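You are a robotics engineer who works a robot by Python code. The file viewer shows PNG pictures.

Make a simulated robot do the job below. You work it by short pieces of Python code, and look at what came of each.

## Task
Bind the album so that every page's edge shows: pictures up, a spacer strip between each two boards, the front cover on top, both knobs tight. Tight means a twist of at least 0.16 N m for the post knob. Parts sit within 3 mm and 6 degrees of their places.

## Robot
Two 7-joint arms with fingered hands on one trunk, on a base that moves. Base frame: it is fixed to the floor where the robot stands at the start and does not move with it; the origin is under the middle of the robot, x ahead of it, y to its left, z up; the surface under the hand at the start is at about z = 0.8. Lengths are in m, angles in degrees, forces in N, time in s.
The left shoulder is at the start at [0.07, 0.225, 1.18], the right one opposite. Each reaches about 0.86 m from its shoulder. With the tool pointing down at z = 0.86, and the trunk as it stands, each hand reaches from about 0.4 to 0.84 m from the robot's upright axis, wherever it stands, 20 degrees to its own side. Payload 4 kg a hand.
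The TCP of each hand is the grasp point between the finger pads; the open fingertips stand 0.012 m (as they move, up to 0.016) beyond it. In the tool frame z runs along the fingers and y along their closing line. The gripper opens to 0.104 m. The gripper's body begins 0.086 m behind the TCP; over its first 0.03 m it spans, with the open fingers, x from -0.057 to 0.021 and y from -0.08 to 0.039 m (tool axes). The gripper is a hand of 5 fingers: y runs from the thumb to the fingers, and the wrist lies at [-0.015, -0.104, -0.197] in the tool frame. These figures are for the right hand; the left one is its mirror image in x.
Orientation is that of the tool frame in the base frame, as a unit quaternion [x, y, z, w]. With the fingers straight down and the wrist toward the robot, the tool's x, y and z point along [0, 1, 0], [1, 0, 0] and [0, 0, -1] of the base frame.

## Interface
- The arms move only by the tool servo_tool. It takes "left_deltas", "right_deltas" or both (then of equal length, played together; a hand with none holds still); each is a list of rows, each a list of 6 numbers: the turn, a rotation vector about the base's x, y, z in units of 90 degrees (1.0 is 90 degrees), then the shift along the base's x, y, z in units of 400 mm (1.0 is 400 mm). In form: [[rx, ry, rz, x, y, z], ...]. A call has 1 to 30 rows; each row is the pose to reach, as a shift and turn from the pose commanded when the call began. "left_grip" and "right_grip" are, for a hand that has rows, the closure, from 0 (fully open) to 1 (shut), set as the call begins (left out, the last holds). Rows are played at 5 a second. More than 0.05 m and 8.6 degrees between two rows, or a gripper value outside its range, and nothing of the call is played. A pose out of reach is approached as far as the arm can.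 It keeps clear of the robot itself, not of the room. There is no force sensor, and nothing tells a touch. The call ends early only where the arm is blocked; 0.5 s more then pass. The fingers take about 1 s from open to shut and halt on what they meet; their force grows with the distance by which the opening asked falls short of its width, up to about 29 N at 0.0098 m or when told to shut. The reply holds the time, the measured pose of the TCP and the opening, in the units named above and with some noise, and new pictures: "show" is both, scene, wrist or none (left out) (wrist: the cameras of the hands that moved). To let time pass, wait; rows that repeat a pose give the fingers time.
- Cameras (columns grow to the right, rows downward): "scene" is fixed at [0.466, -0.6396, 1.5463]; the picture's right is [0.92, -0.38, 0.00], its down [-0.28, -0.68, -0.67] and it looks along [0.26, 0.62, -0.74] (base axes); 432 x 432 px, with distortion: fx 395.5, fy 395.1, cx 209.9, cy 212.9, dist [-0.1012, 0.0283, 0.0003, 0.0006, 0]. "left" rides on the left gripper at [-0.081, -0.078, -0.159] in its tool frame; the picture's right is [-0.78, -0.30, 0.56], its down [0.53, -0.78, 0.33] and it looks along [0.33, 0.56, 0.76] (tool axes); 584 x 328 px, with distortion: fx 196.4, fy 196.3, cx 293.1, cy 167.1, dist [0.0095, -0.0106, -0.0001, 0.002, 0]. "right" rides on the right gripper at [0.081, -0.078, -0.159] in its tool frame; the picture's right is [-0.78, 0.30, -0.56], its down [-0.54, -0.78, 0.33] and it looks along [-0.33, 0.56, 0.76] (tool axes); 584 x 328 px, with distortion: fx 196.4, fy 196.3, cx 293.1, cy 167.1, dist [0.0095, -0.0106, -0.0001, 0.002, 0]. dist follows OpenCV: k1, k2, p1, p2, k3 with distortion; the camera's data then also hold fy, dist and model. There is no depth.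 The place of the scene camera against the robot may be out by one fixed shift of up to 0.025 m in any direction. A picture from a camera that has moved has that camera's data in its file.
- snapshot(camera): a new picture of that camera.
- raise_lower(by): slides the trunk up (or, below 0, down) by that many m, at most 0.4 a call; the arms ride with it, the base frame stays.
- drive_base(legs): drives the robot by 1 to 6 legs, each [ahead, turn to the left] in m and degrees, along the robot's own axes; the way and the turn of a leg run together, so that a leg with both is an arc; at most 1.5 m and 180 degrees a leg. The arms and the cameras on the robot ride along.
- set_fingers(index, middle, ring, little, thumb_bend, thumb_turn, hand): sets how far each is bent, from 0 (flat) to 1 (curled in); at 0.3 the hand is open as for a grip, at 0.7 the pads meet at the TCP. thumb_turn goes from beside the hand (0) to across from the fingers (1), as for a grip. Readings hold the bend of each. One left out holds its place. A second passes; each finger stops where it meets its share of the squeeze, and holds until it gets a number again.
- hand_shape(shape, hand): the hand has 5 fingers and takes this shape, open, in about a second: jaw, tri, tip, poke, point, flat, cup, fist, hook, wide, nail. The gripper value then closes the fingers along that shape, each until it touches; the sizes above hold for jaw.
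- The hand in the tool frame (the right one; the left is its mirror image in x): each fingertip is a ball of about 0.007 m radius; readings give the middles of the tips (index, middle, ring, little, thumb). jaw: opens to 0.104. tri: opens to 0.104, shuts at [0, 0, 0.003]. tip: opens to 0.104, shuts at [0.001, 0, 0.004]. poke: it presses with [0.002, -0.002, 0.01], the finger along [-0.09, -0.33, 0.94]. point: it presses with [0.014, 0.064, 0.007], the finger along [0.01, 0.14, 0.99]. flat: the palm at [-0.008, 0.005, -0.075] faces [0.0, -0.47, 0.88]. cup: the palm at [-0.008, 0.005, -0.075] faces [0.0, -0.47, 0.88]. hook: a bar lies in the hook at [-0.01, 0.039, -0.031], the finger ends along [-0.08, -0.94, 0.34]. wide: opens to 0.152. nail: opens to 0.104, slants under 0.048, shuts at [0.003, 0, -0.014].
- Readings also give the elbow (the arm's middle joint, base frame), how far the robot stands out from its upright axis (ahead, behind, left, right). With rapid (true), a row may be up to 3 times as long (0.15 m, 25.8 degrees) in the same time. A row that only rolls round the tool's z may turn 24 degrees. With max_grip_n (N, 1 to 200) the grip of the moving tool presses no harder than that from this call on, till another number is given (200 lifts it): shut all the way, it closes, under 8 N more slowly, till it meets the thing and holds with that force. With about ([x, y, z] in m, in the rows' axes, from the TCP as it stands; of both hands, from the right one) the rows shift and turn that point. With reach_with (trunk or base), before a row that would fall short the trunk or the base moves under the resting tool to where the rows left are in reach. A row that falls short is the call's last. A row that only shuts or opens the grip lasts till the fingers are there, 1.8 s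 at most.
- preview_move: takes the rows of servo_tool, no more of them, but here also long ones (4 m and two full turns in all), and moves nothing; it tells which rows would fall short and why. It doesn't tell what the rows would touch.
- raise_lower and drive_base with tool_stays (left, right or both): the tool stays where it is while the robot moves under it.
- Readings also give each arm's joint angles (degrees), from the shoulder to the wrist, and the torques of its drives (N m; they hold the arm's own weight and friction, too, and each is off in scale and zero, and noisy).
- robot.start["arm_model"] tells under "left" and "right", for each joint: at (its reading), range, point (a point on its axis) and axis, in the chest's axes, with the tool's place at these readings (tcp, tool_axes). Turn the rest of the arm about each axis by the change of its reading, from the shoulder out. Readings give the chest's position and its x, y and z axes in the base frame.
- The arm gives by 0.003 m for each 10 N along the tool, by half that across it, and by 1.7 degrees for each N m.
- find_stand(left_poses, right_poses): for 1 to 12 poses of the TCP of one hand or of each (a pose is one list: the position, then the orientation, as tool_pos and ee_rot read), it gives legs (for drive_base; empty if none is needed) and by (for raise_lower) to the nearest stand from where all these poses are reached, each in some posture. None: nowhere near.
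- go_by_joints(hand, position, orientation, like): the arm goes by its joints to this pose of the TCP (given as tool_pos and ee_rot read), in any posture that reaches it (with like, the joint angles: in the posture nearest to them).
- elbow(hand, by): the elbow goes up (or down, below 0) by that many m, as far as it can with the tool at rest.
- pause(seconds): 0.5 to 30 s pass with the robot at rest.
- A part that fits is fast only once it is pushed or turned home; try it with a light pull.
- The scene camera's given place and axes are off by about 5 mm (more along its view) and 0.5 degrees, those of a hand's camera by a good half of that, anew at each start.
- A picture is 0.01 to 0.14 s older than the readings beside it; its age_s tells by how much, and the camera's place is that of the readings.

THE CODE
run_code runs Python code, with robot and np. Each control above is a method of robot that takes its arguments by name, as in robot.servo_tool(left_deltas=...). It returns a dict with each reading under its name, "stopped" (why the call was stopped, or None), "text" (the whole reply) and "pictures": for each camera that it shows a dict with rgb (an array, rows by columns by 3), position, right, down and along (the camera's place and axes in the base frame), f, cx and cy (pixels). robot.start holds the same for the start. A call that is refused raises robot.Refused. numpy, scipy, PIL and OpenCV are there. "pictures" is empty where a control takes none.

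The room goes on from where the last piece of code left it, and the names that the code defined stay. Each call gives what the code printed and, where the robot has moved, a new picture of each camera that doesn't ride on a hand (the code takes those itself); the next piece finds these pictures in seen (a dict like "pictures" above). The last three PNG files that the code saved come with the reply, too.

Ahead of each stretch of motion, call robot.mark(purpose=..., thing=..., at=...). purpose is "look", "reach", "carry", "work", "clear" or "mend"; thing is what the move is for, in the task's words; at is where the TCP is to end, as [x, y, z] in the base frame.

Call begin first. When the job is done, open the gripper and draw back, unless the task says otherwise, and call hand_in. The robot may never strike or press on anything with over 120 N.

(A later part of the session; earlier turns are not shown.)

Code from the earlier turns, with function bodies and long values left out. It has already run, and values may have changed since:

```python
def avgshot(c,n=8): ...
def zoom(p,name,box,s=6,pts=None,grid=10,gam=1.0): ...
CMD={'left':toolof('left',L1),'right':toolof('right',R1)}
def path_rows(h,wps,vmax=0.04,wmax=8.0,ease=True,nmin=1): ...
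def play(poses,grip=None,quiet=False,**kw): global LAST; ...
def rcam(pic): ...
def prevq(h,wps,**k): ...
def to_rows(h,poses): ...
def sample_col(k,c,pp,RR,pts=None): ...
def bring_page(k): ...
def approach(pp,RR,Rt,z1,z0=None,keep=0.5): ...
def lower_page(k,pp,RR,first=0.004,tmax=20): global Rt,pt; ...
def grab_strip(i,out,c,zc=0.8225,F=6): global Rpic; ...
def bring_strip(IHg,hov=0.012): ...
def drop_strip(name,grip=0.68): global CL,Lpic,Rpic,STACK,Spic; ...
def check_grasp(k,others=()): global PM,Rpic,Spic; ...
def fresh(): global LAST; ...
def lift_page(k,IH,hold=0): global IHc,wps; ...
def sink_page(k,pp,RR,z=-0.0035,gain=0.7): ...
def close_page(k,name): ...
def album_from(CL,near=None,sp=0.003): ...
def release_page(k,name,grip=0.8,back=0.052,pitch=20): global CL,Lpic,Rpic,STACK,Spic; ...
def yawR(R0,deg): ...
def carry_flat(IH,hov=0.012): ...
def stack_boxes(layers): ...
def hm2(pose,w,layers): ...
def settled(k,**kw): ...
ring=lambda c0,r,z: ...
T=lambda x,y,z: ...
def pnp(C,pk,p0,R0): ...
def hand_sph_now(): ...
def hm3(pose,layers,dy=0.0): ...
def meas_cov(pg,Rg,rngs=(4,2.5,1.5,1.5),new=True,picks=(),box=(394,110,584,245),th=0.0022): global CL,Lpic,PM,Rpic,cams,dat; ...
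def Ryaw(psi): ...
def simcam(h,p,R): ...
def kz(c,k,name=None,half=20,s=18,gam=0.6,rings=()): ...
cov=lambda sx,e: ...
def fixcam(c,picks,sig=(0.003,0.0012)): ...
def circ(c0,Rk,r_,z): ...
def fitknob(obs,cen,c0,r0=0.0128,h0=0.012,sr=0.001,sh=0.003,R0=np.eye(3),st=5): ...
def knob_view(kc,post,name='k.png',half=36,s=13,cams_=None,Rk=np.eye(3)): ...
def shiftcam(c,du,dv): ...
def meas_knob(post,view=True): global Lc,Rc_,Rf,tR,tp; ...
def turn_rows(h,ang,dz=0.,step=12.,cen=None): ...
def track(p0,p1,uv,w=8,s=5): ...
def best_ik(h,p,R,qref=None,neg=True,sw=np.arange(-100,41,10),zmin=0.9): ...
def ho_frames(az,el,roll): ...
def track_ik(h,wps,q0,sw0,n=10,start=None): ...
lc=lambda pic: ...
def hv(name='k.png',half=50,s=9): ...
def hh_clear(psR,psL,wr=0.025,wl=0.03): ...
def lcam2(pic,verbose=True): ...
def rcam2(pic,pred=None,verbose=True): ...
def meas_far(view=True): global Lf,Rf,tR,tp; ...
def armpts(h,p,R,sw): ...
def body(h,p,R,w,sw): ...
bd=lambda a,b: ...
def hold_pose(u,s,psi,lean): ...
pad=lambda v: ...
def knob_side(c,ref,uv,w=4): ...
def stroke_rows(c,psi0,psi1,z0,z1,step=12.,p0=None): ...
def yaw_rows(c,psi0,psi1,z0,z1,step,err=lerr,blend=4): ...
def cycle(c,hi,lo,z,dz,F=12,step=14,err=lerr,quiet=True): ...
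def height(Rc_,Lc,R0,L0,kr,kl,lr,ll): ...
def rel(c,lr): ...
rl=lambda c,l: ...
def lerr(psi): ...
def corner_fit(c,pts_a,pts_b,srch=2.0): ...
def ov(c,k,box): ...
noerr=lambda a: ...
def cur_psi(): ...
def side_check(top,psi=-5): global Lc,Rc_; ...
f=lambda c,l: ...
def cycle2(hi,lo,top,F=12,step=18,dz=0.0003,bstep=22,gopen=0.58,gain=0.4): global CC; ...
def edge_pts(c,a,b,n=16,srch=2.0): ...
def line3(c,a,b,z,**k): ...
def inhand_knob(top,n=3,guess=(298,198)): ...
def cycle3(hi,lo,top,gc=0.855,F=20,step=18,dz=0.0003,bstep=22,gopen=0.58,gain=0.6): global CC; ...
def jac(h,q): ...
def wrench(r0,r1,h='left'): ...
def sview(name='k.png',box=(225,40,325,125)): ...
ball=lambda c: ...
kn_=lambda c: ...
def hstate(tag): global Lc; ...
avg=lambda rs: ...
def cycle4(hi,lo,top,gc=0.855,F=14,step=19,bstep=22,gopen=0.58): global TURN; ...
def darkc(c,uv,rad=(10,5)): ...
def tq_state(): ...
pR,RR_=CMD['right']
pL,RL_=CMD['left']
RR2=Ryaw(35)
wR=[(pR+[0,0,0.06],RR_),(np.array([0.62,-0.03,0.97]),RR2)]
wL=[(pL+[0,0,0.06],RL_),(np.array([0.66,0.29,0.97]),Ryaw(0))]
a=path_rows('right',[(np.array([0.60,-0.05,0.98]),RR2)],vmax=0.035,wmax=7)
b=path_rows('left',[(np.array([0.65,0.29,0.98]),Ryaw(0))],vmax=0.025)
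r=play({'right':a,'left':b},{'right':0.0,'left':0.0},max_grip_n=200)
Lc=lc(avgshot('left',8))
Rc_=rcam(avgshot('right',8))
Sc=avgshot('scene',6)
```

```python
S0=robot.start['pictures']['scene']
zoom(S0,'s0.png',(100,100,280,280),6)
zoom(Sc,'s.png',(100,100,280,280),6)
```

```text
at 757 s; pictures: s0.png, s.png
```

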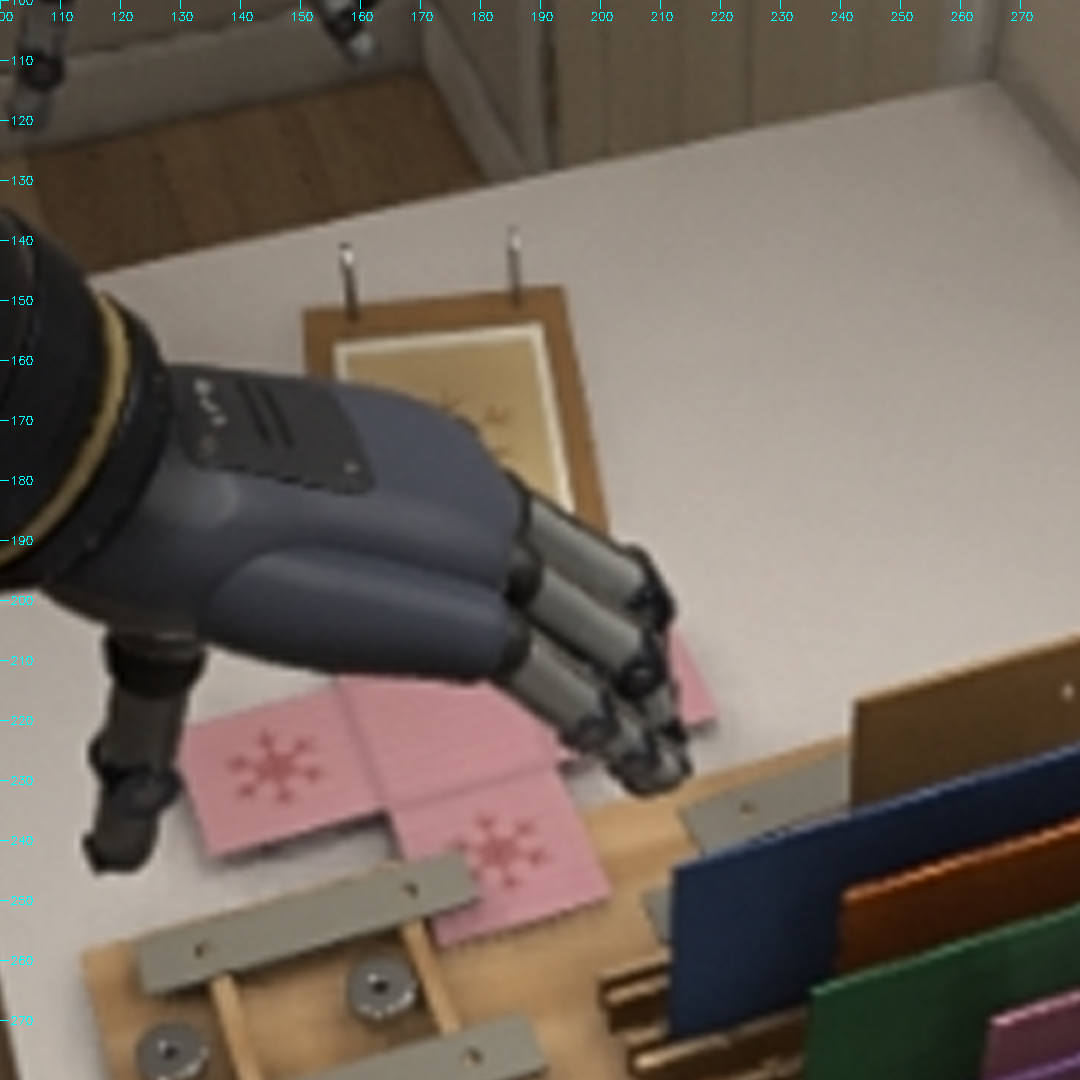

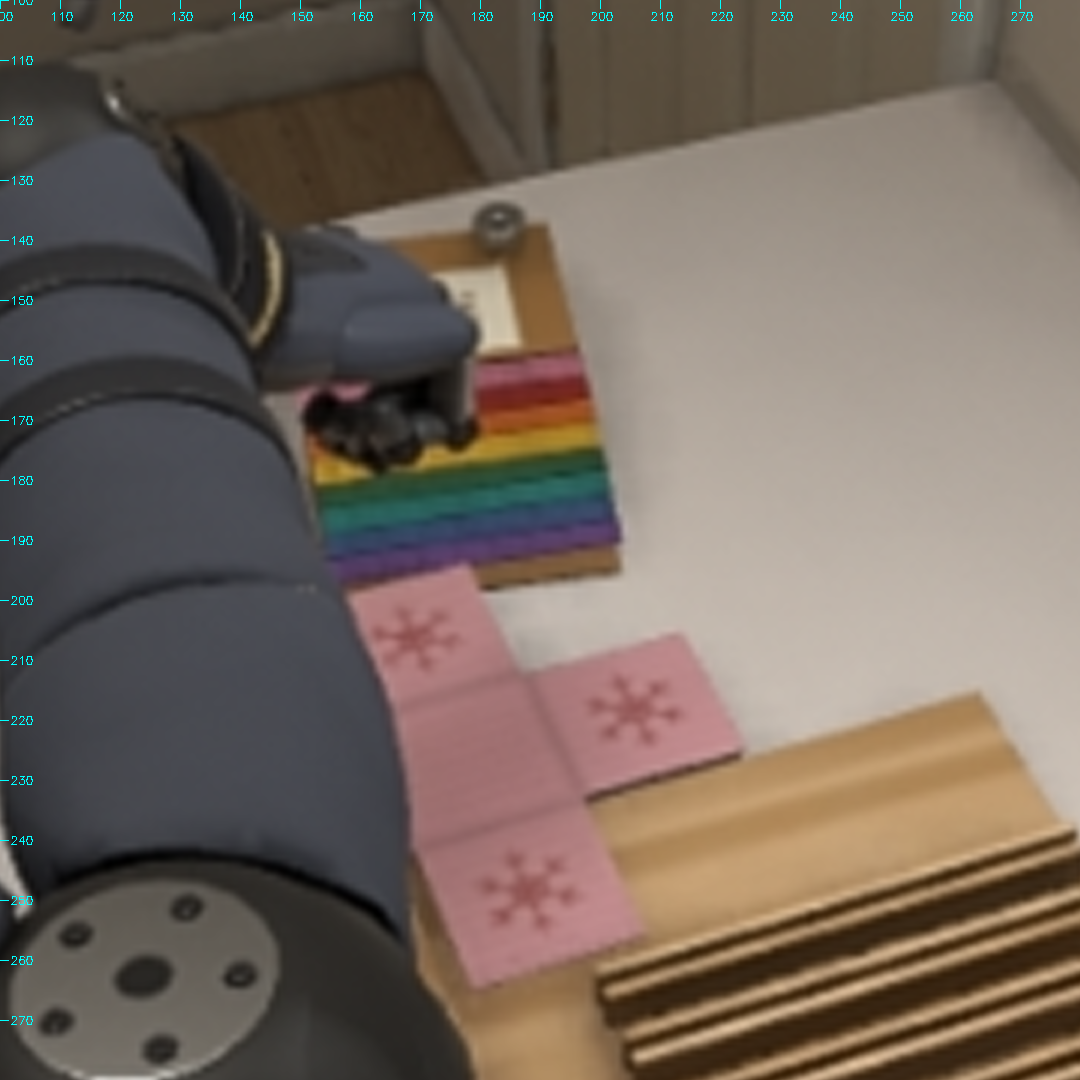

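Request:
hand_in()

```text
Handed in.
```

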